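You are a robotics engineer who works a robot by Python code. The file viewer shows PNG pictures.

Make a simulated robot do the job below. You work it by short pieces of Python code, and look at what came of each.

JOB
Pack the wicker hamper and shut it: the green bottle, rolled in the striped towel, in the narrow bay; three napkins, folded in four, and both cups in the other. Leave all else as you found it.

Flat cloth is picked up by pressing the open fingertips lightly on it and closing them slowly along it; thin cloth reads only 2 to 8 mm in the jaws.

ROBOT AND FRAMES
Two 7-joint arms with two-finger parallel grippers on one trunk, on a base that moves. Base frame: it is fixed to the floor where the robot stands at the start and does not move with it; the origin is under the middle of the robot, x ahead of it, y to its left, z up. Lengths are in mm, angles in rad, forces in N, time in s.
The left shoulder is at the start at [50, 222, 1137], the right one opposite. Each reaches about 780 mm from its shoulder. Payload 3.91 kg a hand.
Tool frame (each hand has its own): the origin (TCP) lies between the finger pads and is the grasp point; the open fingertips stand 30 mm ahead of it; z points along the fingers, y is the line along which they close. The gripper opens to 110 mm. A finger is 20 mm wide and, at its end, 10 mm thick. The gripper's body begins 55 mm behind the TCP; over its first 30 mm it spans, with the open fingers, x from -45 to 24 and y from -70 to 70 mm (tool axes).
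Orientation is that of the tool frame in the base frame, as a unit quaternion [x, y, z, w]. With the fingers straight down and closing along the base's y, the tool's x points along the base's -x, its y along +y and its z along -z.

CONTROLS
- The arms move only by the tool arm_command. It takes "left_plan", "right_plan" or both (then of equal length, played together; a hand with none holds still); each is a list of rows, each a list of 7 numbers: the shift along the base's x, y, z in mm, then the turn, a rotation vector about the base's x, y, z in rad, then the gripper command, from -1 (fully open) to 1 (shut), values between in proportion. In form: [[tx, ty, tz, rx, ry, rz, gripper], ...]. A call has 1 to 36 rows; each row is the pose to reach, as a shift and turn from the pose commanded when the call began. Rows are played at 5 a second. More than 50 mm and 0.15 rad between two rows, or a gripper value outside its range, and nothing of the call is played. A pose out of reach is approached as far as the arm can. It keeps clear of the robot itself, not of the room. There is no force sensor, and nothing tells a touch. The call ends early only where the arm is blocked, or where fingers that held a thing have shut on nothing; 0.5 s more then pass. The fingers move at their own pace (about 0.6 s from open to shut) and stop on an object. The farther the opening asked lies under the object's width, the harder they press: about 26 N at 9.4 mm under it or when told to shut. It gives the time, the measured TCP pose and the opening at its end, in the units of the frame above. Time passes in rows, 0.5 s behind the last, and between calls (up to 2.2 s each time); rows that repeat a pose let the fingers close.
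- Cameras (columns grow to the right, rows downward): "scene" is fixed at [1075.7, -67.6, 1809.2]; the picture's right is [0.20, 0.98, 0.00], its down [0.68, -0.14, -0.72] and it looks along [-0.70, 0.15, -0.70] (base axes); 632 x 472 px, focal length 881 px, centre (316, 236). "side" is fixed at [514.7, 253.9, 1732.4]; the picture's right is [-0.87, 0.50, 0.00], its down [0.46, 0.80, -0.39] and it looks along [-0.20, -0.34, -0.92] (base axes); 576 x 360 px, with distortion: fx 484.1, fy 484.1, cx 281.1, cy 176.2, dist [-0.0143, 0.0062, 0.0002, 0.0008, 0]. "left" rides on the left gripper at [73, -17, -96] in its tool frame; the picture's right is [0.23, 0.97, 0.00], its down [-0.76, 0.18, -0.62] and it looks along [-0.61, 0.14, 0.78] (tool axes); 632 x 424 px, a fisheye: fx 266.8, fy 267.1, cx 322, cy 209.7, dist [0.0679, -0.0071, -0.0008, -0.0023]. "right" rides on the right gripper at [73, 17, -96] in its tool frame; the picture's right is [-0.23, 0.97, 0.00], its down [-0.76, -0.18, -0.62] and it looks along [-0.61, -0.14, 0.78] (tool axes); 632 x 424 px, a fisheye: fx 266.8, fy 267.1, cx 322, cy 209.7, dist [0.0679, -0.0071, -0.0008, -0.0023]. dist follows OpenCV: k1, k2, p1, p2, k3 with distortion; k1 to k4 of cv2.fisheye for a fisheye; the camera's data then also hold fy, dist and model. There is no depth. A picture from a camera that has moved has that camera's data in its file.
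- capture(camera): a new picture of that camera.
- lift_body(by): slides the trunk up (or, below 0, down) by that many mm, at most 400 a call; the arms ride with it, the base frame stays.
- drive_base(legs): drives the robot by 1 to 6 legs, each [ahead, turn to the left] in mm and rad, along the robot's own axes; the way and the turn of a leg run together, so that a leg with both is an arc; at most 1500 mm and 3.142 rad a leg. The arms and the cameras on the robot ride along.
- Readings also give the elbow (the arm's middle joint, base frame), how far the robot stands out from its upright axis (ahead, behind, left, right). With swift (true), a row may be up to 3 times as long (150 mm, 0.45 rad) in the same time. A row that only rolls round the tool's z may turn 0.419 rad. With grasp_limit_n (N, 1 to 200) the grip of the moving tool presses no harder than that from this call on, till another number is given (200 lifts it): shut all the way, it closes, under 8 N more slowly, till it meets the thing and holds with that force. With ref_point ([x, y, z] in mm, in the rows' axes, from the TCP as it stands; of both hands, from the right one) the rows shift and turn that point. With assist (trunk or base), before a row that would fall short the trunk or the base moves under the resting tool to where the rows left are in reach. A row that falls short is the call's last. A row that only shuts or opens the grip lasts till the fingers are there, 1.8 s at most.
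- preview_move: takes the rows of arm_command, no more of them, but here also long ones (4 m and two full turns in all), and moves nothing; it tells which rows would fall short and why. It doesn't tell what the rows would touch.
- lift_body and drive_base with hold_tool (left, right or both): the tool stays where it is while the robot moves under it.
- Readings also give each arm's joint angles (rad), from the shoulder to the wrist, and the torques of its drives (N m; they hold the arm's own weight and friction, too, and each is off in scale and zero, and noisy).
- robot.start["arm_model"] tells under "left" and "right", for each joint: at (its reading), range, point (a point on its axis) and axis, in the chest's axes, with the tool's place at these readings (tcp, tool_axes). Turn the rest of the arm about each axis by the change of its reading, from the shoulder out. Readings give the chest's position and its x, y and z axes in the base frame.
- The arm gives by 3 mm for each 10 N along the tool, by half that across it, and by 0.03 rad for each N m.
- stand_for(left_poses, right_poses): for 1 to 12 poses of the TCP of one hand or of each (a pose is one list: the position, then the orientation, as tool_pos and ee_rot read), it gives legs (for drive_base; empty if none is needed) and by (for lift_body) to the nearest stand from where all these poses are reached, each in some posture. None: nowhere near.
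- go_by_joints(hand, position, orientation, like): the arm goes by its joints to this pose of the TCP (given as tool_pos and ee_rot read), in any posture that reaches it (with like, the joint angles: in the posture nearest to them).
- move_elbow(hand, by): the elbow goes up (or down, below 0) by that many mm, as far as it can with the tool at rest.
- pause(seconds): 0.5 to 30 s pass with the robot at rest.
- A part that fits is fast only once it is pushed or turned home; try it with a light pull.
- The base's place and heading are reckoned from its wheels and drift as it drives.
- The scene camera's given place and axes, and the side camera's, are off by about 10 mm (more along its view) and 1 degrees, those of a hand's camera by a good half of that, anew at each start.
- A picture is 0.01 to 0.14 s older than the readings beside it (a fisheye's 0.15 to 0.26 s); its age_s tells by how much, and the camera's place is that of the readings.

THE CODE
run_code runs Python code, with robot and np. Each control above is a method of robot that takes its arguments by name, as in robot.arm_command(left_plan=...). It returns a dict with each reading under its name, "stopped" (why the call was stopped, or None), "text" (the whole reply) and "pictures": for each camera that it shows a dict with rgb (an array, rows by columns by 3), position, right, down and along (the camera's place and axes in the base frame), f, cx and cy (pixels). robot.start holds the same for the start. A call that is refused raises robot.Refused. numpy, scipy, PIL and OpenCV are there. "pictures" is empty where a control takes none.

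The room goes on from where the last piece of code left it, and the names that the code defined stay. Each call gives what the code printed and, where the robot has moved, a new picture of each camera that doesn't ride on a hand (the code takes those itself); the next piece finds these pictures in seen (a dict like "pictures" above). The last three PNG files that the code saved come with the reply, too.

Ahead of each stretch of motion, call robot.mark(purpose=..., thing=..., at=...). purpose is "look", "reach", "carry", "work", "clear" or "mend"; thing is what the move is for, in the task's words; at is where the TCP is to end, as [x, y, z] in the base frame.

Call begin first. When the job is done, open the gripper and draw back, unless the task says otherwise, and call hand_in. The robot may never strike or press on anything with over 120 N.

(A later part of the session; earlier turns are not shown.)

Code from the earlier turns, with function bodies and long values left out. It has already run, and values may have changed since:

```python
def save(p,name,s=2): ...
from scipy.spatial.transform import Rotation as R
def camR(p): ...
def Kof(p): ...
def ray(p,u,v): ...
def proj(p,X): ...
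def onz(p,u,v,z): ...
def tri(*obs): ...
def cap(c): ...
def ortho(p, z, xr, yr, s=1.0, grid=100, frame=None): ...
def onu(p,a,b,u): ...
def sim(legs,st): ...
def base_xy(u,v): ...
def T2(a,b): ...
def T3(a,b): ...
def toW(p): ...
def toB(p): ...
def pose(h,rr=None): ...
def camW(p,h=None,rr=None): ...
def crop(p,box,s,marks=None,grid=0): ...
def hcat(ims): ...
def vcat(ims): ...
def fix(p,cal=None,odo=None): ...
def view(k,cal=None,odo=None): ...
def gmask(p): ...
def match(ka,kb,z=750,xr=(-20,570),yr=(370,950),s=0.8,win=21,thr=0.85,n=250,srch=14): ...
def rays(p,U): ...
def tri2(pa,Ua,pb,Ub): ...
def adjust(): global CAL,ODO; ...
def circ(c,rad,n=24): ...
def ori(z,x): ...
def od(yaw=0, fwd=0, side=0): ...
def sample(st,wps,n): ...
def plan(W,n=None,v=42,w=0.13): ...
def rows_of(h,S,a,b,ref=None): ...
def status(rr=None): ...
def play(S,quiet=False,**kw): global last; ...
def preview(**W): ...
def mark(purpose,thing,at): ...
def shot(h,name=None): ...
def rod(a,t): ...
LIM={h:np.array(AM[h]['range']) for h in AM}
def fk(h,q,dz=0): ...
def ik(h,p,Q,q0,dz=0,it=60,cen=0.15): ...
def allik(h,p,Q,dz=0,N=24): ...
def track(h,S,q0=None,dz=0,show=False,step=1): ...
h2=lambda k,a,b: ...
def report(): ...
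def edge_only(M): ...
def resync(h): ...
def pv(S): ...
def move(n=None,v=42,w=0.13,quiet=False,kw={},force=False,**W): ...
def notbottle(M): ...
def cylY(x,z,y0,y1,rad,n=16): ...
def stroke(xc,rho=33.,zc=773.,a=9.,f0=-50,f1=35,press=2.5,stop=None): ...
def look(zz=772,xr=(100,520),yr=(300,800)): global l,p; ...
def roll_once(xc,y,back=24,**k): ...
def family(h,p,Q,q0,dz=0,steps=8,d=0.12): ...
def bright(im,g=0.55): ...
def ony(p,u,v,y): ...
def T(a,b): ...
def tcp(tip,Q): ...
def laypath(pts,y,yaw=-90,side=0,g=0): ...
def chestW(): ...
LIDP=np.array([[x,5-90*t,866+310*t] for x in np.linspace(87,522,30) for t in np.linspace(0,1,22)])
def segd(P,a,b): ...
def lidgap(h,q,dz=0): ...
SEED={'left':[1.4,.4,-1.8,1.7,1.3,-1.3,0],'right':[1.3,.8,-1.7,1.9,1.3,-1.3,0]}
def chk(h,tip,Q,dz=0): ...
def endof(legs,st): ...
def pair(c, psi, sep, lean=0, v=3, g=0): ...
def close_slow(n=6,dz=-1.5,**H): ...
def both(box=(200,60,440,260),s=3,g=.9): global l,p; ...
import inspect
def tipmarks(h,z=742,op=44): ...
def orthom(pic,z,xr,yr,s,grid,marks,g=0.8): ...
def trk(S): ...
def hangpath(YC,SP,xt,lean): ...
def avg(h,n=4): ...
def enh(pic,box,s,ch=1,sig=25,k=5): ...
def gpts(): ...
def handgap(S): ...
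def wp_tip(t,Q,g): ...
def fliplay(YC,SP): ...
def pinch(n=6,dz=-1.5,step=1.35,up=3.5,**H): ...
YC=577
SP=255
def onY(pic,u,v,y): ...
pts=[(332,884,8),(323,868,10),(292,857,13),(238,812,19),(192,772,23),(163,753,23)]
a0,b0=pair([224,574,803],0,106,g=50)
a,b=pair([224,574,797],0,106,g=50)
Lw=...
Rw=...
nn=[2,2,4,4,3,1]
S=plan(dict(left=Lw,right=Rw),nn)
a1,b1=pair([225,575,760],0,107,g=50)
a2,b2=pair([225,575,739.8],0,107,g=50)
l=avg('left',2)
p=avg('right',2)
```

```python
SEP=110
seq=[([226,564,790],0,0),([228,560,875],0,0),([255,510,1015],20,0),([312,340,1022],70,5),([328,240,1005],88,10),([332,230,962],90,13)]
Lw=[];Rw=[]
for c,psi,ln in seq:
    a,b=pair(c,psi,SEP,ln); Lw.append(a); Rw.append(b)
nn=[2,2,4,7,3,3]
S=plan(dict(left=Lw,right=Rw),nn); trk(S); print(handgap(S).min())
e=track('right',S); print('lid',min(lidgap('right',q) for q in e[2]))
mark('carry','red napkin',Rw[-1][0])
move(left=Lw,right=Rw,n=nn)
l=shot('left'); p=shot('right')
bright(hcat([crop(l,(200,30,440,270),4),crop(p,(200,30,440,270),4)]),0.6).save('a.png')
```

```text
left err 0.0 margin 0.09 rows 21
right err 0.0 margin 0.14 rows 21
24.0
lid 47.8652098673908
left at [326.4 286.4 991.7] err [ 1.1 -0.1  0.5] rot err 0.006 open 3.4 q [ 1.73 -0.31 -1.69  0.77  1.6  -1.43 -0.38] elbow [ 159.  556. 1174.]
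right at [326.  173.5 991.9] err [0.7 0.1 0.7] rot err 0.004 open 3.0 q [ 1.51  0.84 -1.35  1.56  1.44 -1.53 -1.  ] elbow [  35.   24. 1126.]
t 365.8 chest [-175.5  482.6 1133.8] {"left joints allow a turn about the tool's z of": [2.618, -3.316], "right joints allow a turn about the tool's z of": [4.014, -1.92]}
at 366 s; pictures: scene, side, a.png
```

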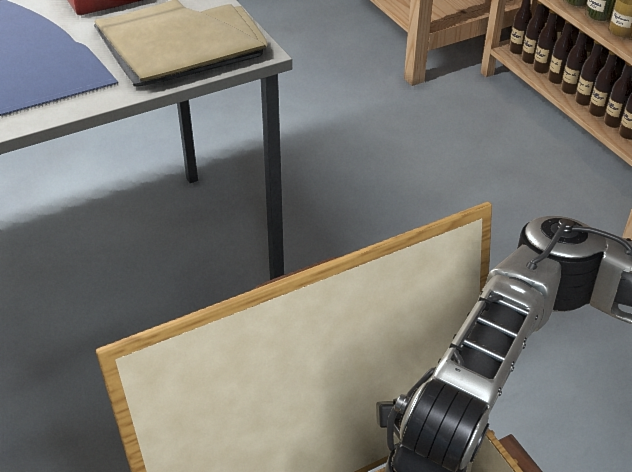

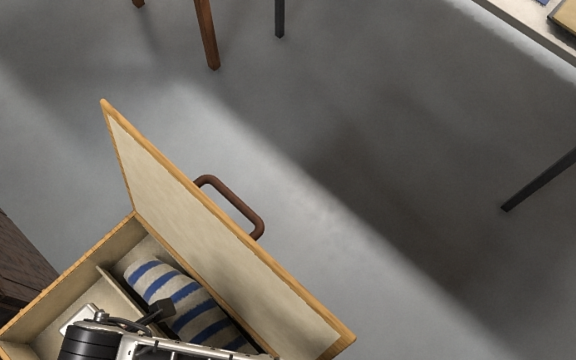

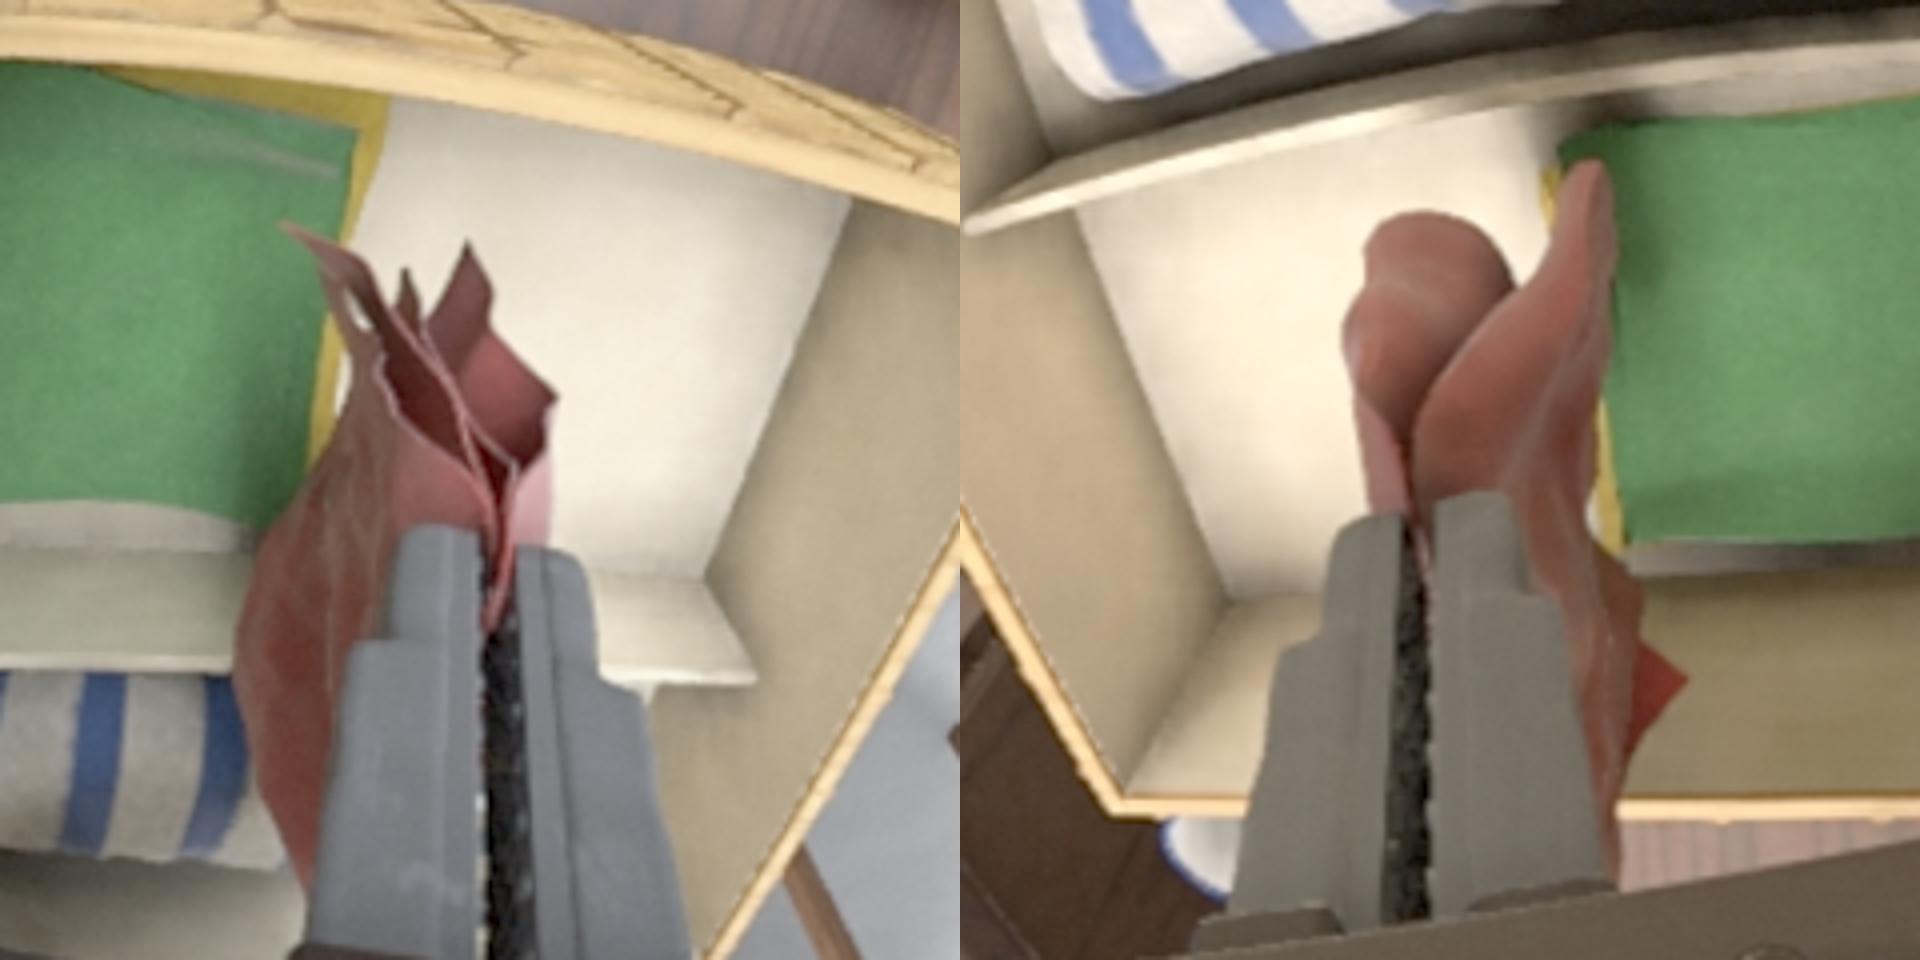

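```python
seq=[([375,234,894],24),([371,234,873],24),([335,234,863],24),([275,234,827],23),([215,234,781],22)]
Lw=[];Rw=[]
for c,ln in seq:
    a,b=pair(c,90,SEP,ln); Lw.append(a); Rw.append(b)
nn=[3,2,2,3,4]
S=plan(dict(left=Lw,right=Rw),nn); trk(S)
e=track('right',S); print('lid',min(lidgap('right',q) for q in e[2]))
mark('carry','red napkin',Rw[-1][0])
move(left=Lw,right=Rw,n=nn)
p=avg('right',2)
hcat([bright(crop(p,(80,80,420,290),3),0.6),bright(ortho(p,764,(160,370),(130,360),3,50),0.7)]).save('a.png')
```

```text
left err 0.0 margin 0.09 rows 14
right err 0.0 margin 0.44 rows 14
lid 38.0671162476024
left at [204.5 290.5 808.5] err [ 0.8 -0.1 -0.3] rot err 0.003 open 3.4 q [ 1.47 -0.29 -2.    1.33  1.16 -1.21  0.33] elbow [ 163.  563. 1099.]
right at [204.1 177.9 808.9] err [0.3 0.5 0.1] rot err 0.002 open 3.0 q [ 1.02  1.18 -1.48  2.07  0.89 -1.02 -0.64] elbow [ -68.  -23. 1067.]
t 369.6 chest [-175.4  482.6 1134.1] {"left joints allow a turn about the tool's z of": [3.316, -3.491], "right joints allow a turn about the tool's z of": [4.887, -2.443]}
at 370 s; pictures: scene, side, a.png
```

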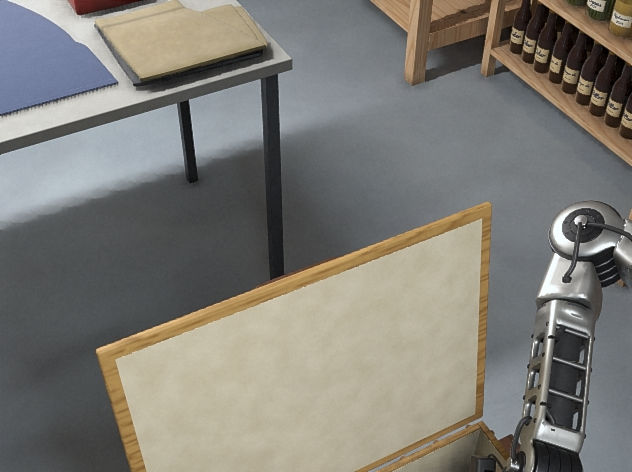

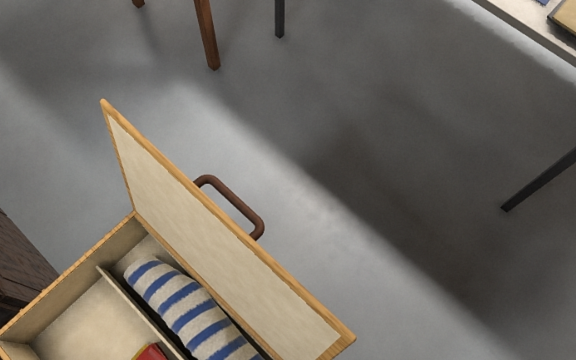

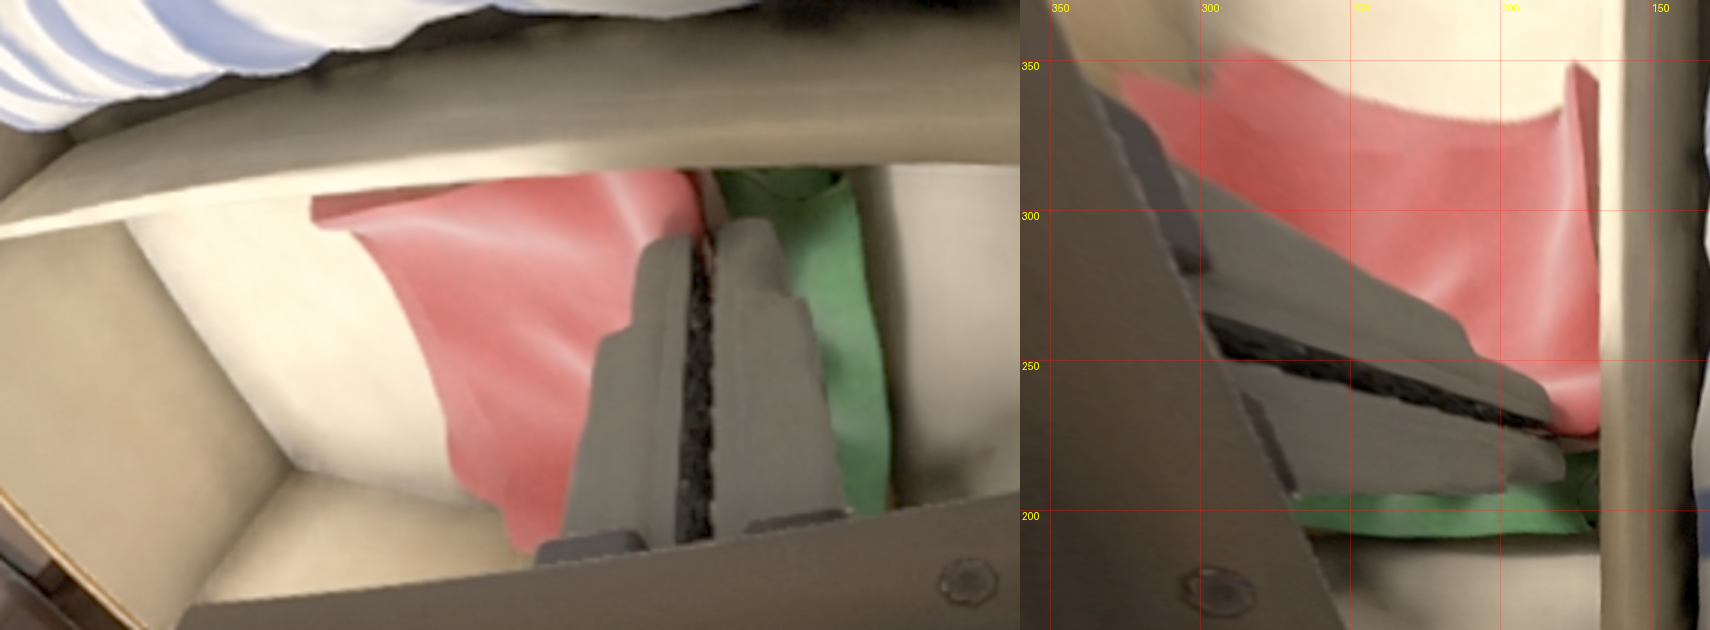

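```python
def oc(phi,al,top=True):
    return R.from_euler('z',phi,degrees=True)*od(180 if top else 0,al)
def gmodel(op):
    P=[]
    for s in (-1,1):
        for z,t in ((30,10),(15,11),(0,12),(-5,19),(-30,22),(-55,24)):
            for x in (-10,10):
                for y in (op/2,op/2+t): P.append([x,s*y,z])
    for z in (-55,-70,-85):
        for x in (-45,-22,0,24):
            for y in np.linspace(-70,70,11): P.append([x,y,z])
    for z in (-100,-120,-140,-170):
        for x in (-48,0,45):
            for y in np.linspace(-62,62,7): P.append([x,y,z])
    for x in (50,73,95):
        for y in (-42,0,42):
            for z in (-78,-100,-125): P.append([x,y,z])
    return np.array(P,float)
BOX={'front':((87,522),(328,344),(740,866)),'near':((86,99),(5,344),(740,866)),'far':((508,523),(5,344),(740,866)),'back':((87,522),(5,25),(740,866)),
     'div':((99,508),(135,144),(740,809)),'roll':((105,500),(30,130),(740,842)),'nap':((188,356),(155,320),(740,778))}
def boxd(P,b):
    lo=np.array([v[0] for v in b]); hi=np.array([v[1] for v in b]); d=np.maximum(np.maximum(lo-P,P-hi),0); return np.linalg.norm(d,axis=1).min()
def clear(pos,Q,op):
    P=np.array(pos)+Q.apply(gmodel(op)); return {k:round(boxd(P,b)) for k,b in BOX.items()}
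def c2(h,pos,Q):
    tip=np.array(pos,float)+Q.apply([0,0,30]); q,e,m=chk(h,tip,Q); return np.round(q,2),round(float(e),1),round(float(m),2)
STAND=None
for al in (28,34,40):
    print('A pick',al,c2('right',[508,413,808],oc(10,al)),min(clear([508,413,808],oc(10,al),85).items(),key=lambda x:x[1]))
    print('B pick',al,c2('left',[504,674,808],oc(0,al)))
    for pos,phi in (([466,200,817],0),([466,225,817],0)):
        print(' A place',al,pos,c2('right',pos,oc(phi,al)),clear(pos,oc(phi,al),80))
for al in (15,22,30,38):
    for pos in ([392,235,826],[392,255,826],[400,275,826]):
        for phi in (-20,-45):
            print(' B place',al,pos,phi,c2('left',pos,oc(phi,al)),min(clear(pos,oc(phi,al),80).items(),key=lambda x:x[1]))
```

```text
A pick 28 (array([ 1.27, -0.29, -1.65,  0.1 ,  1.46, -0.81, -2.98]), 30.0, 0.02) ('front', 0)
B pick 28 (array([ 1.4 ,  0.51, -1.86,  0.94,  1.32, -0.79, -2.39]), 0.0, 0.61)
 A place 28 [466, 200, 817] (array([ 1.37,  0.4 , -1.75,  0.84,  1.39, -0.8 , -2.69]), 0.0, 0.31) {'front': 58, 'near': 257, 'far': 19, 'back': 105, 'div': 5, 'roll': 2, 'nap': 80}
 A place 28 [466, 225, 817] (array([ 1.37,  0.36, -1.76,  0.86,  1.35, -0.81, -2.61]), 0.0, 0.39) {'front': 33, 'near': 257, 'far': 19, 'back': 130, 'div': 23, 'roll': 25, 'nap': 80}
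A pick 34 (array([ 1.26, -0.31, -1.74,  0.05,  1.54, -0.69, -2.98]), 16.6, 0.02) ('front', 0)
B pick 34 (array([ 1.42,  0.55, -1.92,  1.05,  1.15, -0.69, -2.19]), 0.0, 0.64)
 A place 34 [466, 200, 817] (array([ 1.39,  0.45, -1.84,  0.96,  1.28, -0.67, -2.52]), 0.0, 0.49) {'front': 58, 'near': 241, 'far': 17, 'back': 105, 'div': 5, 'roll': 0, 'nap': 73}
 A place 34 [466, 225, 817] (array([ 1.39,  0.41, -1.84,  0.98,  1.23, -0.69, -2.44]), 0.0, 0.57) {'front': 33, 'near': 241, 'far': 17, 'back': 130, 'div': 23, 'roll': 25, 'nap': 73}
A pick 40 (array([ 1.27, -0.18, -1.78,  0.33,  1.32, -0.58, -2.7 ]), 0.0, 0.22) ('front', 0)
B pick 40 (array([ 1.42,  0.58, -1.97,  1.13,  0.93, -0.63, -1.97]), 0.0, 0.59)
 A place 40 [466, 200, 817] (array([ 1.41,  0.49, -1.92,  1.05,  1.1 , -0.56, -2.29]), 0.0, 0.65) {'front': 58, 'near': 227, 'far': 15, 'back': 105, 'div': 4, 'roll': 0, 'nap': 66}
 A place 40 [466, 225, 817] (array([ 1.41,  0.45, -1.92,  1.07,  1.04, -0.59, -2.22]), 0.0, 0.65) {'front': 33, 'near': 227, 'far': 15, 'back': 130, 'div': 23, 'roll': 25, 'nap': 66}
 B place 15 [392, 235, 826] -20 (array([ 1.31, -0.38, -1.75,  0.05,  1.45, -1.13, -2.61]), 159.0, 0.02) ('front', 8)
 B place 15 [392, 235, 826] -45 (array([ 1.3 , -0.38, -1.5 ,  0.05,  1.33, -1.12,  2.9 ]), 145.1, 0.02) ('front', 3)
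 B place 15 [392, 255, 826] -20 (array([ 1.31, -0.38, -1.74,  0.05,  1.45, -1.13, -2.65]), 125.7, 0.02) ('front', 1)
 B place 15 [392, 255, 826] -45 (array([ 1.3 , -0.38, -1.47,  0.08,  1.31, -1.11,  2.92]), 114.7, 0.02) ('front', 1)
 B place 15 [400, 275, 826] -20 (array([ 1.31, -0.38, -1.66,  0.05,  1.39, -1.12, -2.68]), 101.9, 0.02) ('front', 0)
 B place 15 [400, 275, 826] -45 (array([ 1.32, -0.38, -1.7 ,  0.12,  1.56, -1.08, -2.98]), 54.0, 0.02) ('front', 0)
 B place 22 [392, 235, 826] -20 (array([ 1.29, -0.38, -1.78,  0.07,  1.38, -1.02, -2.56]), 101.8, 0.02) ('front', 6)
 B place 22 [392, 235, 826] -45 (array([ 1.29, -0.38, -1.64,  0.05,  1.46, -0.96, -2.98]), 96.2, 0.02) ('front', 0)
 B place 22 [392, 255, 826] -20 (array([ 1.29, -0.38, -1.65,  0.05,  1.29, -1.  , -2.64]), 104.0, 0.02) ('front', 0)
 B place 22 [392, 255, 826] -45 (array([ 1.29, -0.38, -1.61,  0.05,  1.47, -0.96, -2.98]), 53.5, 0.02) ('front', 0)
 B place 22 [400, 275, 826] -20 (array([ 1.29, -0.38, -1.61,  0.05,  1.3 , -0.98, -2.73]), 105.5, 0.02) ('front', 0)
 B place 22 [400, 275, 826] -45 (array([ 1.3 , -0.38, -1.59,  0.05,  1.5 , -0.95, -2.98]), 63.4, 0.02) ('front', 0)
 B place 30 [392, 235, 826] -20 (array([ 1.25, -0.38, -1.73,  0.05,  1.27, -0.87, -2.58]), 200.9, 0.02) ('front', 2)
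 B place 30 [392, 235, 826] -45 (array([ 1.28, -0.38, -1.37,  0.05,  1.22, -0.81,  2.98]), 150.3, 0.02) ('front', 0)
 B place 30 [392, 255, 826] -20 (array([ 1.28, -0.38, -1.73,  0.2 ,  1.18, -0.9 , -2.43]), 66.2, 0.02) ('front', 0)
 B place 30 [392, 255, 826] -45 (array([ 1.3 , -0.38, -1.71,  0.33,  1.44, -0.81, -2.98]), 39.0, 0.02) ('front', 0)
 B place 30 [400, 275, 826] -20 (array([ 1.28, -0.38, -1.66,  0.36,  1.08, -0.93, -2.39]), 50.0, 0.02) ('front', 0)
 B place 30 [400, 275, 826] -45 (array([ 1.32, -0.32, -1.75,  0.47,  1.45, -0.8 , -2.94]), 0.0, 0.06) ('front', 0)
 B place 38 [392, 235, 826] -20 (array([ 1.25, -0.38, -1.76,  0.27,  0.98, -0.81, -2.24]), 71.1, 0.02) ('front', 0)
 B place 38 [392, 235, 826] -45 (array([ 1.26, -0.38, -1.68,  0.43,  1.25, -0.67, -2.85]), 13.2, 0.02) ('front', 0)
 B place 38 [392, 255, 826] -20 (array([ 1.25, -0.38, -1.69,  0.5 ,  0.86, -0.88, -2.15]), 30.2, 0.02) ('front', 0)
 B place 38 [392, 255, 826] -45 (array([ 1.34, -0.28, -1.87,  0.65,  1.33, -0.63, -2.68]), 0.0, 0.12) ('front', 0)
 B place 38 [400, 275, 826] -20 (array([ 1.33, -0.34, -1.86,  0.63,  1.  , -0.84, -2.07]), 0.0, 0.06) ('front', 0)
 B place 38 [400, 275, 826] -45 (array([ 1.37, -0.21, -1.9 ,  0.73,  1.34, -0.61, -2.67]), 0.0, 0.19) ('front', 0)
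at 370 s; pictures: none, as the robot has not moved
```

```python
def mn(d): return min(d.items(),key=lambda x:x[1])
for al in (40,45,50):
    for phi in (-10,-16,-22):
        print('A pick',al,phi,c2('right',[508,413,810],oc(phi,al)),mn(clear([508,413,810],oc(phi,al),85)))
    for pos in ([440,232,819],):
        print('   A place',al,pos,c2('right',pos,oc(0,al)),clear(pos,oc(0,al),80))
for al in (10,15,20):
    for top in (True,False):
        print('B pick',al,top,c2('left',[504,674,822],oc(0,al,top)))
        for pos in ([144,245,831],[144,270,831]):
            for phi in (0,-25):
                print('   B place',pos,phi,c2('left',pos,oc(phi,al,top)),mn(clear(pos,oc(phi,al,top),78)))
```

```text
A pick 40 -10 (array([ 1.24, -0.38, -1.93,  0.05,  1.27, -0.69, -2.32]), 13.4, 0.02) ('front', 3)
A pick 40 -16 (array([ 1.23, -0.38, -1.82,  0.06,  1.06, -0.76, -2.15]), 22.1, 0.02) ('front', 7)
A pick 40 -22 (array([ 1.28, -0.25, -1.86,  0.38,  0.95, -0.91, -1.84]), 33.5, 0.15) ('front', 10)
   A place 40 [440, 232, 819] (array([ 1.43,  0.52, -1.93,  1.24,  0.91, -0.64, -2.06]), 0.0, 0.64) {'front': 26, 'near': 202, 'far': 41, 'back': 137, 'div': 29, 'roll': 32, 'nap': 56}
A pick 45 -10 (array([ 1.23, -0.35, -1.8 ,  0.14,  0.95, -0.66, -2.14]), 1.0, 0.05) ('front', 4)
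A pick 45 -16 (array([ 1.26, -0.27, -1.91,  0.35,  0.89, -0.79, -1.86]), 28.0, 0.13) ('front', 8)
A pick 45 -22 (array([ 1.26, -0.26, -1.89,  0.35,  0.84, -0.88, -1.75]), 45.7, 0.14) ('front', 10)
   A place 45 [440, 232, 819] (array([ 1.42,  0.54, -1.96,  1.29,  0.7 , -0.61, -1.86]), 0.0, 0.61) {'front': 26, 'near': 191, 'far': 40, 'back': 137, 'div': 25, 'roll': 32, 'nap': 50}
A pick 50 -10 (array([ 1.24, -0.25, -1.89,  0.37,  0.75, -0.68, -1.84]), 0.0, 0.15) ('front', 5)
A pick 50 -16 (array([ 1.19, -0.38, -1.91,  0.06,  0.85, -0.67, -1.91]), 4.2, 0.02) ('front', 9)
A pick 50 -22 (array([ 1.24, -0.28, -1.91,  0.35,  0.71, -0.87, -1.65]), 50.6, 0.12) ('front', 9)
   A place 50 [440, 232, 819] (array([ 1.41,  0.55, -1.98,  1.33,  0.48, -0.59, -1.66]), 0.0, 0.58) {'front': 26, 'near': 182, 'far': 39, 'back': 137, 'div': 21, 'roll': 32, 'nap': 44}
B pick 10 True (array([ 1.37,  0.2 , -1.65,  0.27,  1.6 , -1.17, -2.95]), 0.0, 0.05)
   B place [144, 245, 831] 0 (array([ 1.26, -0.38, -1.68,  1.15,  1.12, -1.5 , -1.41]), 23.1, 0.02) ('near', 11)
   B place [144, 245, 831] -25 (array([ 1.35, -0.38, -1.77,  1.23,  1.25, -1.35, -1.79]), 0.0, 0.02) ('near', 6)
   B place [144, 270, 831] 0 (array([ 1.37, -0.34, -1.79,  1.3 ,  1.26, -1.42, -1.33]), 0.0, 0.06) ('front', 0)
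   B place [144, 270, 831] -25 (array([ 1.4 , -0.3 , -1.8 ,  1.36,  1.27, -1.33, -1.73]), 0.0, 0.11) ('front', 0)
B pick 10 False (array([ 1.35,  0.21, -1.53,  0.27,  1.49, -1.19,  0.19]), 0.0, 0.24)
   B place [144, 245, 831] 0 (array([ 1.22, -0.38, -1.64,  1.15,  1.07, -1.54,  1.71]), 21.2, 0.02) ('near', 19)
   B place [144, 245, 831] -25 (array([ 1.25, -0.36, -1.66,  1.23,  1.11, -1.45,  1.31]), 0.0, 0.04) ('near', 6)
   B place [144, 270, 831] 0 (array([ 1.24, -0.32, -1.66,  1.3 ,  1.1 , -1.54,  1.77]), 0.0, 0.08) ('front', 0)
   B place [144, 270, 831] -25 (array([ 1.26, -0.27, -1.68,  1.36,  1.11, -1.45,  1.36]), 0.0, 0.13) ('front', 0)
B pick 15 True (array([ 1.38,  0.37, -1.71,  0.61,  1.53, -1.07, -2.74]), 0.0, 0.26)
   B place [144, 245, 831] 0 (array([ 1.24, -0.38, -1.69,  1.19,  1.02, -1.54, -1.37]), 26.7, 0.02) ('near', 6)
   B place [144, 245, 831] -25 (array([ 1.37, -0.37, -1.8 ,  1.3 ,  1.16, -1.33, -1.71]), 0.0, 0.04) ('near', 3)
   B place [144, 270, 831] 0 (array([ 1.37, -0.36, -1.81,  1.33,  1.17, -1.44, -1.26]), 0.0, 0.05) ('front', 0)
   B place [144, 270, 831] -25 (array([ 1.41, -0.29, -1.83,  1.43,  1.17, -1.31, -1.65]), 0.0, 0.11) ('front', 0)
B pick 15 False (array([ 1.34,  0.37, -1.55,  0.61,  1.4 , -1.11,  0.39]), 0.0, 0.58)
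   B place [144, 245, 831] 0 (array([ 1.19, -0.38, -1.64,  1.19,  0.96, -1.57,  1.75]), 24.4, 0.02) ('near', 14)
   B place [144, 245, 831] -25 (array([ 1.23, -0.34, -1.67,  1.3 ,  1.  , -1.45,  1.37]), 0.0, 0.06) ('near', 3)
   B place [144, 270, 831] 0 (array([ 1.23, -0.33, -1.68,  1.33,  1.  , -1.57,  1.81]), 0.0, 0.07) ('front', 0)
   B place [144, 270, 831] -25 (array([ 1.24, -0.26, -1.69,  1.43,  1.  , -1.46,  1.42]), 0.0, 0.14) ('front', 0)
B pick 20 True (array([ 1.4 ,  0.45, -1.76,  0.78,  1.47, -0.97, -2.61]), 0.0, 0.4)
   B place [144, 245, 831] 0 (array([ 1.21, -0.38, -1.69,  1.23,  0.91, -1.57, -1.33]), 31.5, 0.02) ('near', 3)
   B place [144, 245, 831] -25 (array([ 1.37, -0.36, -1.83,  1.36,  1.06, -1.32, -1.62]), 0.0, 0.04) ('front', 1)
   B place [144, 270, 831] 0 (array([ 1.36, -0.37, -1.83,  1.36,  1.08, -1.48, -1.2 ]), 0.0, 0.03) ('front', 0)
   B place [144, 270, 831] -25 (array([ 1.41, -0.28, -1.86,  1.48,  1.08, -1.3 , -1.56]), 0.0, 0.12) ('front', 0)
B pick 20 False (array([ 1.32,  0.45, -1.56,  0.78,  1.3 , -1.04,  0.52]), 0.0, 0.75)
   B place [144, 245, 831] 0 (array([ 1.16, -0.38, -1.65,  1.23,  0.85, -1.61,  1.79]), 28.8, 0.02) ('near', 9)
   B place [144, 245, 831] -25 (array([ 1.21, -0.33, -1.68,  1.36,  0.89, -1.45,  1.43]), 0.0, 0.07) ('near', 1)
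   B place [144, 270, 831] 0 (array([ 1.21, -0.34, -1.69,  1.36,  0.9 , -1.61,  1.85]), 0.0, 0.06) ('front', 0)
   B place [144, 270, 831] -25 (array([ 1.22, -0.24, -1.7 ,  1.49,  0.89, -1.47,  1.47]), 0.0, 0.16) ('front', 0)
at 370 s; pictures: none, as the robot has not moved
```

```python
a1,b1=pair([213,234,782],90,SEP,22,g=20); a2,b2=pair([203,234,822],90,SEP,18,g=22); a3,b3=pair([230,246,905],90,SEP+30,5,g=22)
Lw=[a1,a2,a3,([228,520,955],od(-90,0),22),([222,600,958],od(-90,0),22),([222,603,958],od(-90,0),22)]
Rw=[b1,b2,b3,([245,200,960],od(95,6),50),([255,222,965],od(100,8),70),([256,224,965],od(100,8),70)]
nn=[2,2,3,5,2,1]
S=plan(dict(left=Lw,right=Rw),nn); trk(S); print(handgap(S).min())
e=track('right',S); print('lid',min(lidgap('right',q) for q in e[2]))
mark('clear','red napkin',Rw[-1][0])
move(left=Lw,right=Rw,n=nn)
l=avg('left',2); p=avg('right',2)
bright(ortho(p,768,(140,400),(130,360),4,50),0.7).save('a.png')
bright(crop(l,(0,0,632,424),2),0.8).save('b.png')
bright(crop(p,(0,0,632,424),2),0.8).save('c.png')
```

```text
left err 0.0 margin 0.12 rows 16
right err 0.0 margin 0.38 rows 16
29.0
lid 42.558660130476895
left at [223.2 603.1 958.6] err [1.2 0.1 0.6] rot err 0.006 open 21.3 q [ 1.71  0.83 -1.68  2.05  1.65 -1.52 -0.25] elbow [ 136.  878. 1161.]
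right at [256.6 223.8 965.7] err [ 0.6 -0.2  0.7] rot err 0.004 open 70.3 q [ 1.46  0.87 -1.36  1.85  1.44 -1.62 -0.89] elbow [  30.   20. 1115.]
t 373.7 chest [-175.5  482.3 1133.3] {"left joints allow a turn about the tool's z of": [2.618, -3.142], "right joints allow a turn about the tool's z of": [3.84, -2.094]}
at 374 s; pictures: scene, side, a.png, b.png, c.png
```

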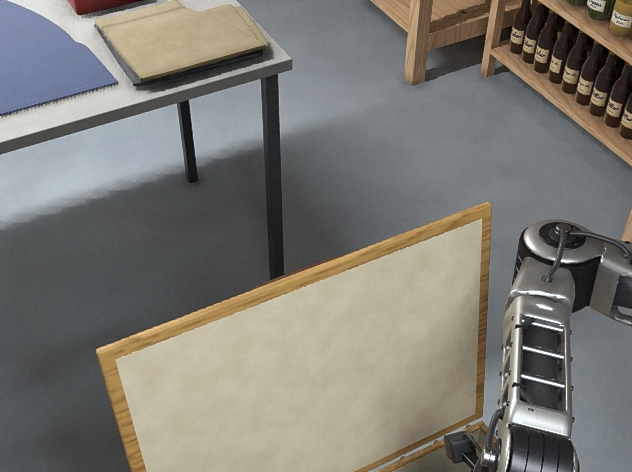

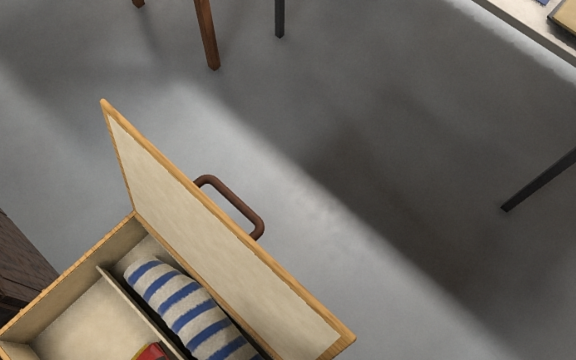

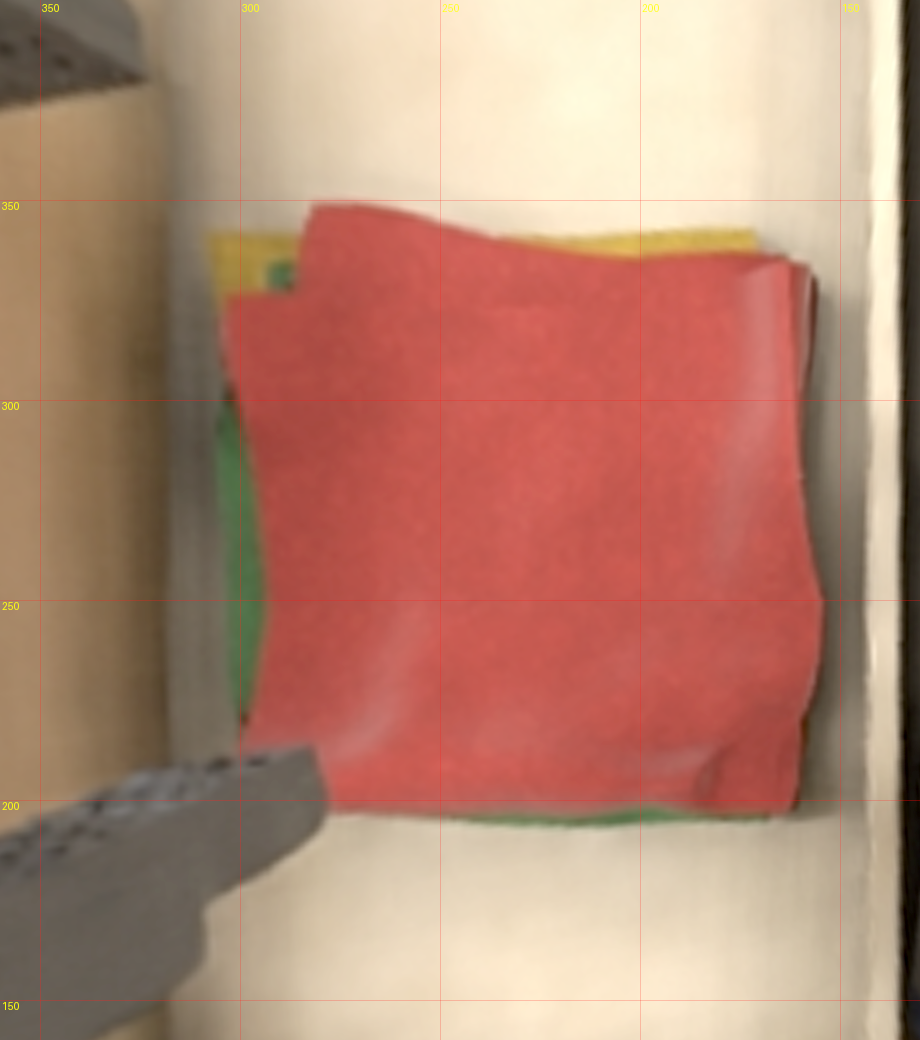

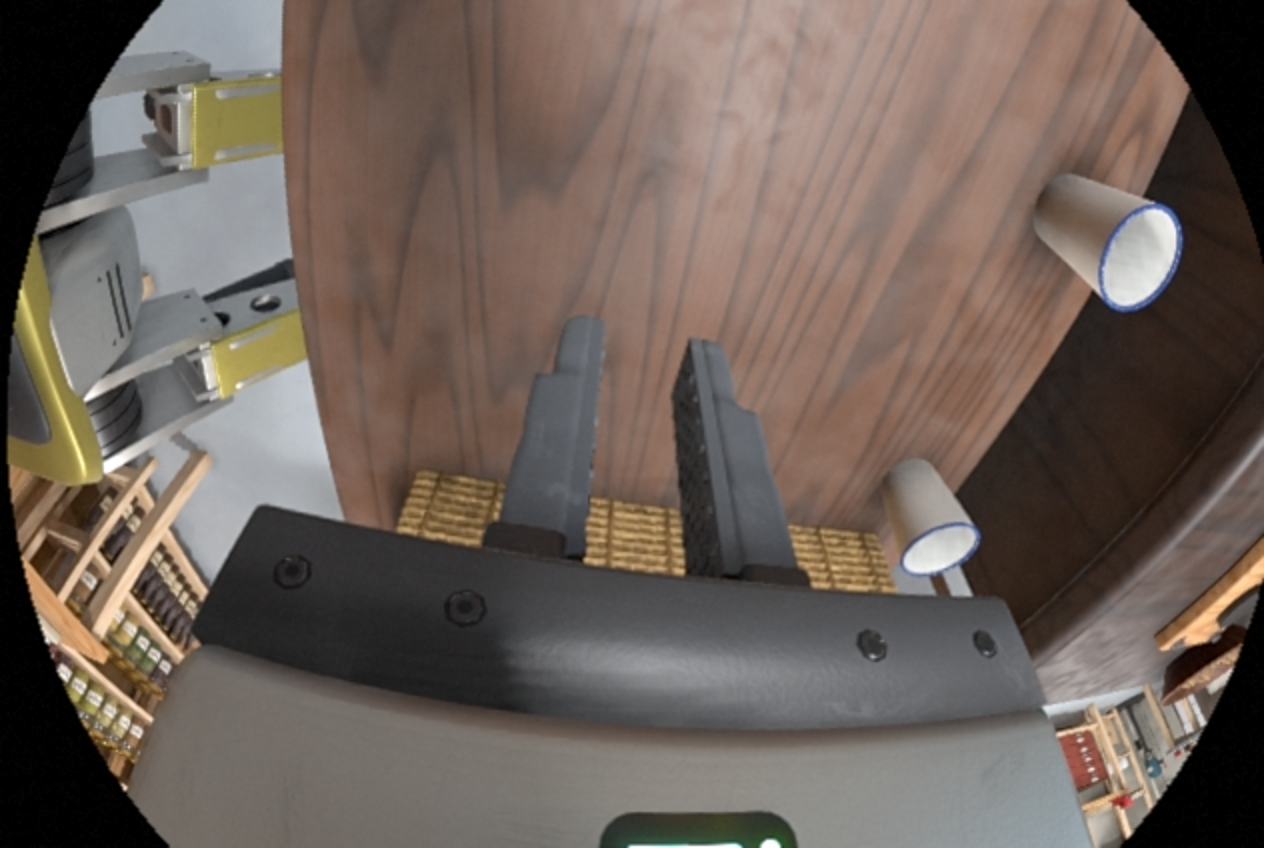

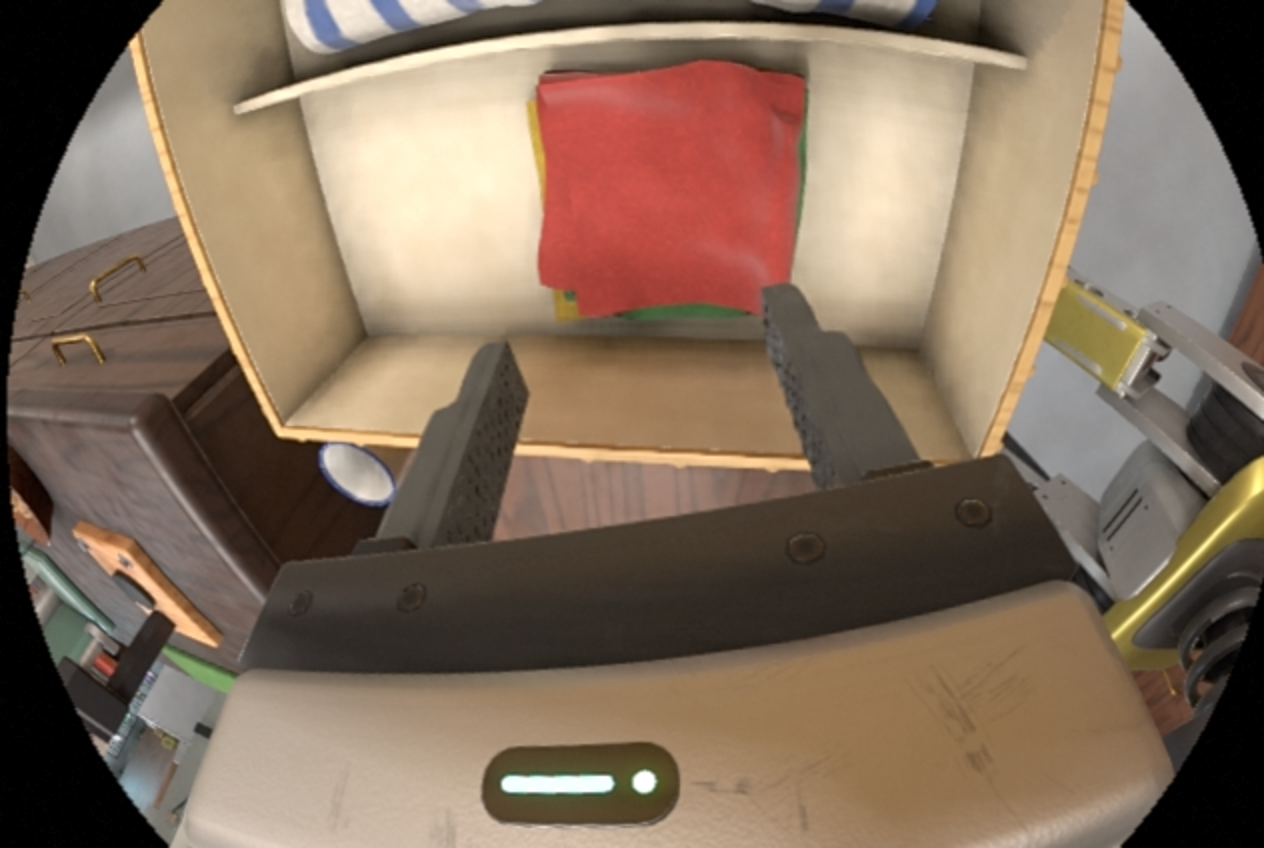

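```python
def rd(pic,u,v):
    d=ray(pic,u,v); d=d[1] if isinstance(d,tuple) else d; return np.array(d)/np.linalg.norm(d)
def tri_(p1,a,p2,b):
    o1,o2=p1['position'],p2['position']; d1,d2=rd(p1,*a),rd(p2,*b)
    t=np.linalg.lstsq(np.c_[d1,-d2],o2-o1,rcond=None)[0]; A=o1+t[0]*d1; B=o2+t[1]*d2; return np.round((A+B)/2),round(np.linalg.norm(A-B),1)
print('outer top',tri_(l,(110.5,199),p,(573.5,167.5)),'inner top',tri_(l,(106.5,171),p,(559,196)))
def onplane(pic,uv,p2,a,b):
    n=np.cross(rd(p2,*a),rd(p2,*b)); d=rd(pic,*uv); o=pic['position']; return np.round(o+d*((p2['position']-o)@n)/(d@n))
print('outer low',onplane(l,(152.5,179),p,(573.5,167.5),(534,140)),'inner low',onplane(l,(150,154),p,(559,196),(521.5,169)))
hcat([bright(crop(l,(0,80,160,250),6),0.8),bright(crop(p,(480,120,632,290),6),0.8)]).save('a.png')
hcat([bright(crop(l,(505,75,605,165),9),0.8),bright(crop(l,(425,215,505,305),9),0.8)]).save('b.png')
```

```text
outer top (array([-152.,  328.,  688.]), np.float64(2.7)) inner top (array([-150.,  392.,  684.]), np.float64(8.0))
outer low [-103.  321.  587.] inner low [-98. 388. 590.]
at 374 s; pictures: a.png, b.png
```

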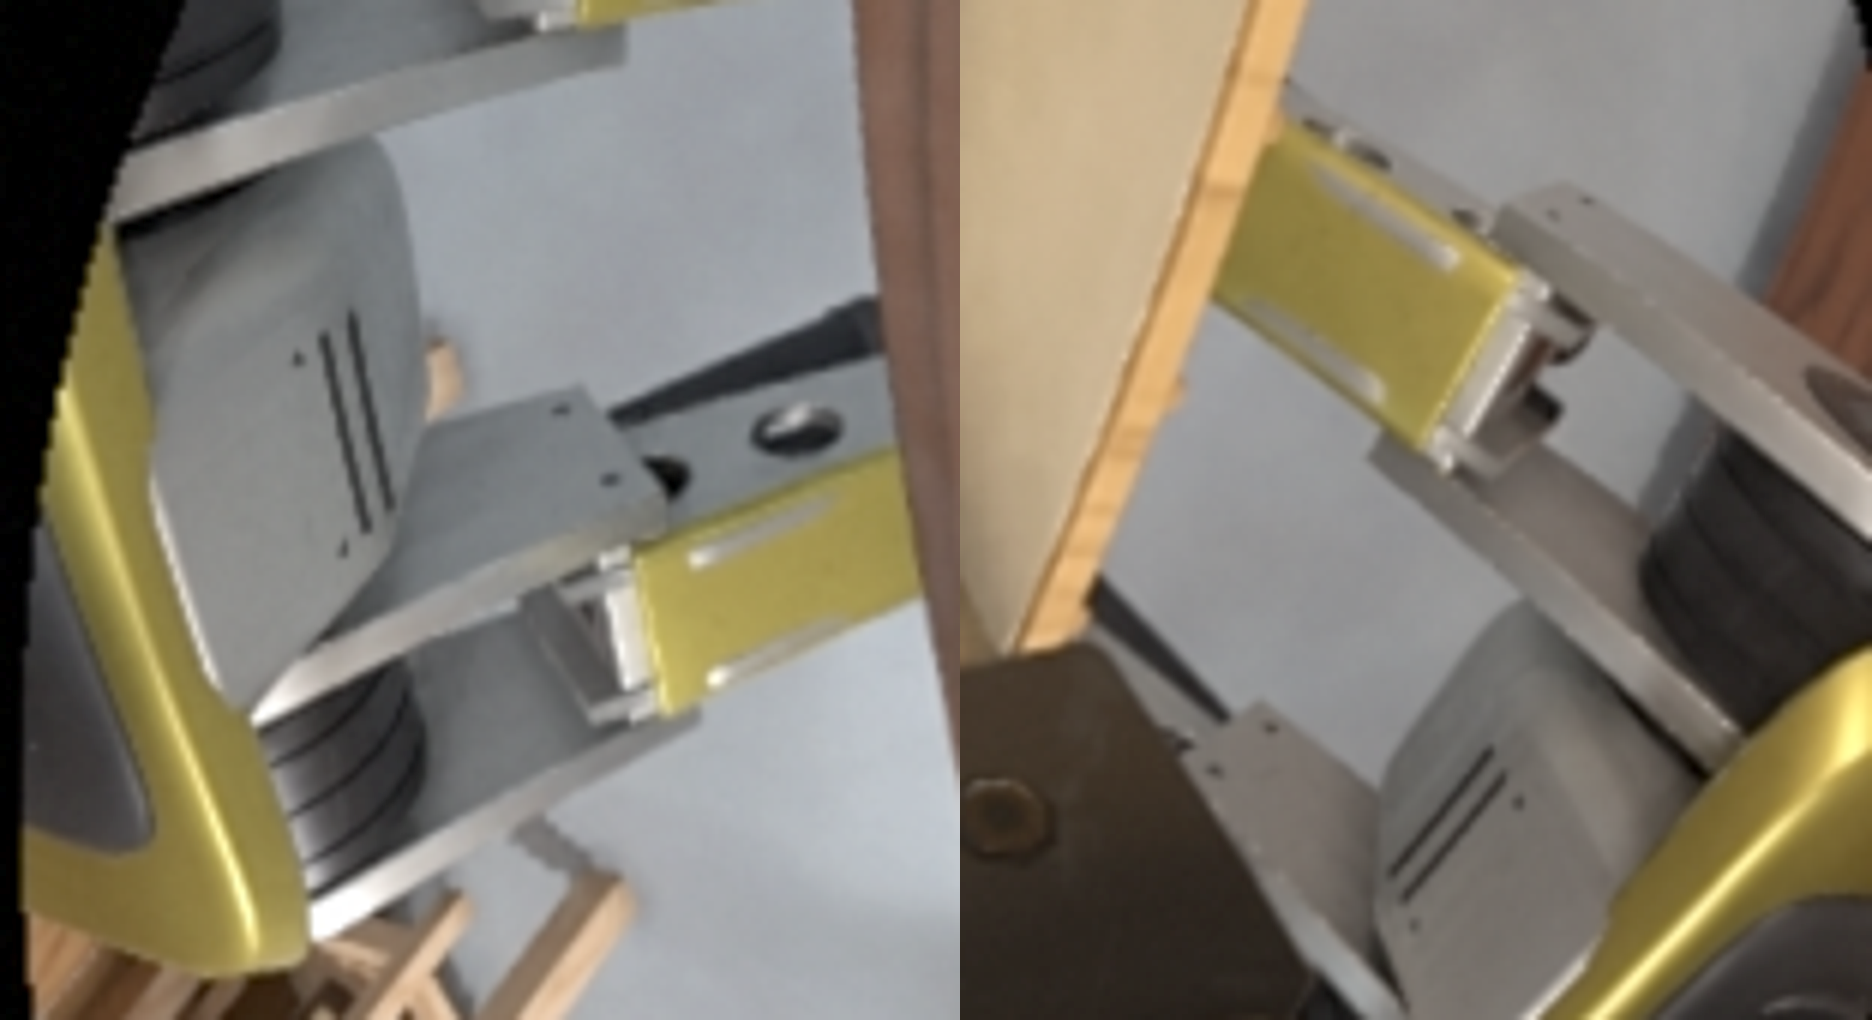

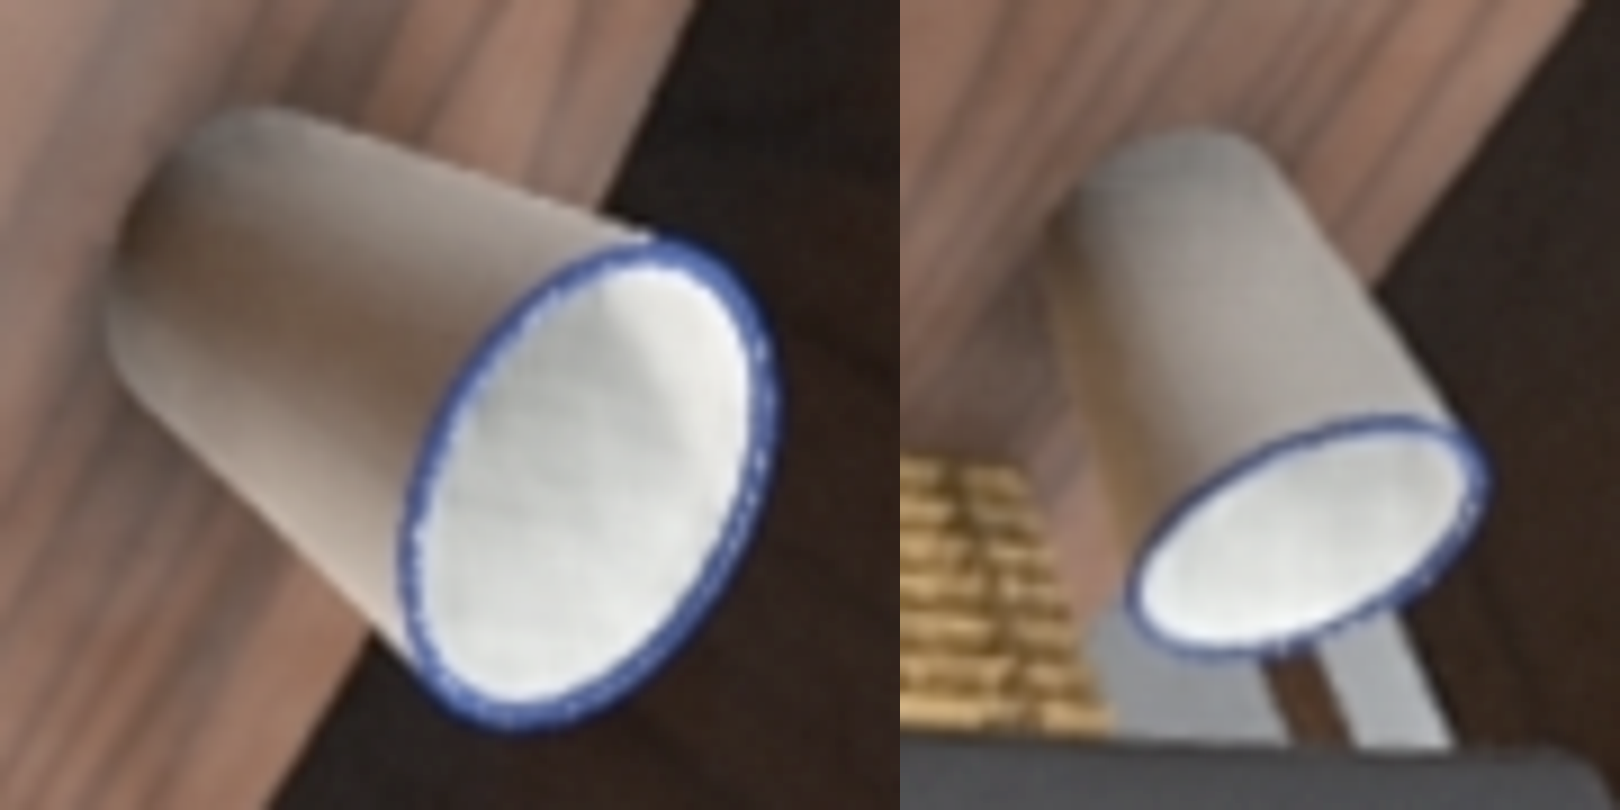

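```python
print(LIM if not isinstance(LIM,dict) else LIM['right'])
sc=cap('scene'); sd=cap('side')
print(sc['position'],sd['position'])
hcat([crop(sd,(170,150,290,260),8),crop(sc,(230,245,350,305),8)]).save('a.png')
print('far top',tri_(sd,(103,99),sc,(96,350)),'near top',tri_(sd,(356,337),sc,(491,202)))
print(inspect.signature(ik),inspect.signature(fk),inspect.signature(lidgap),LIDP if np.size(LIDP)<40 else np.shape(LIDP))
import dis,io
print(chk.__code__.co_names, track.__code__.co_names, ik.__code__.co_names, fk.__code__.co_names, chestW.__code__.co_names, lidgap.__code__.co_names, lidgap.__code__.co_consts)
print(SEED)
```

```text
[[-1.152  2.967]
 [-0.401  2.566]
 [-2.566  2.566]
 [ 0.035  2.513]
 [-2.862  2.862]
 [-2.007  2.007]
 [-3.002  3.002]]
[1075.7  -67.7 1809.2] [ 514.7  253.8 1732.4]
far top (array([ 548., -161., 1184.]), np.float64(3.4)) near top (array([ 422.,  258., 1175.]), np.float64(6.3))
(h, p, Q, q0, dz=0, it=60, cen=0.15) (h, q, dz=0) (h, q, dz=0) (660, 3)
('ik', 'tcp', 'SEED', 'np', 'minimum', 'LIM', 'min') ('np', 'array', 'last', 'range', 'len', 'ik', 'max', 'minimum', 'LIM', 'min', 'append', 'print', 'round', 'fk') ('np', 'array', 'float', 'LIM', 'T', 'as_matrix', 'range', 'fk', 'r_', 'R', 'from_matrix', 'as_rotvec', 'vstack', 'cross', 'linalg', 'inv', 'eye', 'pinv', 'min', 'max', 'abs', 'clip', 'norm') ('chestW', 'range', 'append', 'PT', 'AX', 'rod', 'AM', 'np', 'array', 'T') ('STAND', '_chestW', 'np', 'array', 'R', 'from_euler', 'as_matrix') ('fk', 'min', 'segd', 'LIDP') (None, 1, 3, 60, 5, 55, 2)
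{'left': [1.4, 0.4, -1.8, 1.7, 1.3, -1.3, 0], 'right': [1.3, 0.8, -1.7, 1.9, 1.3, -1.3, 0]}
at 374 s; pictures: a.png
```

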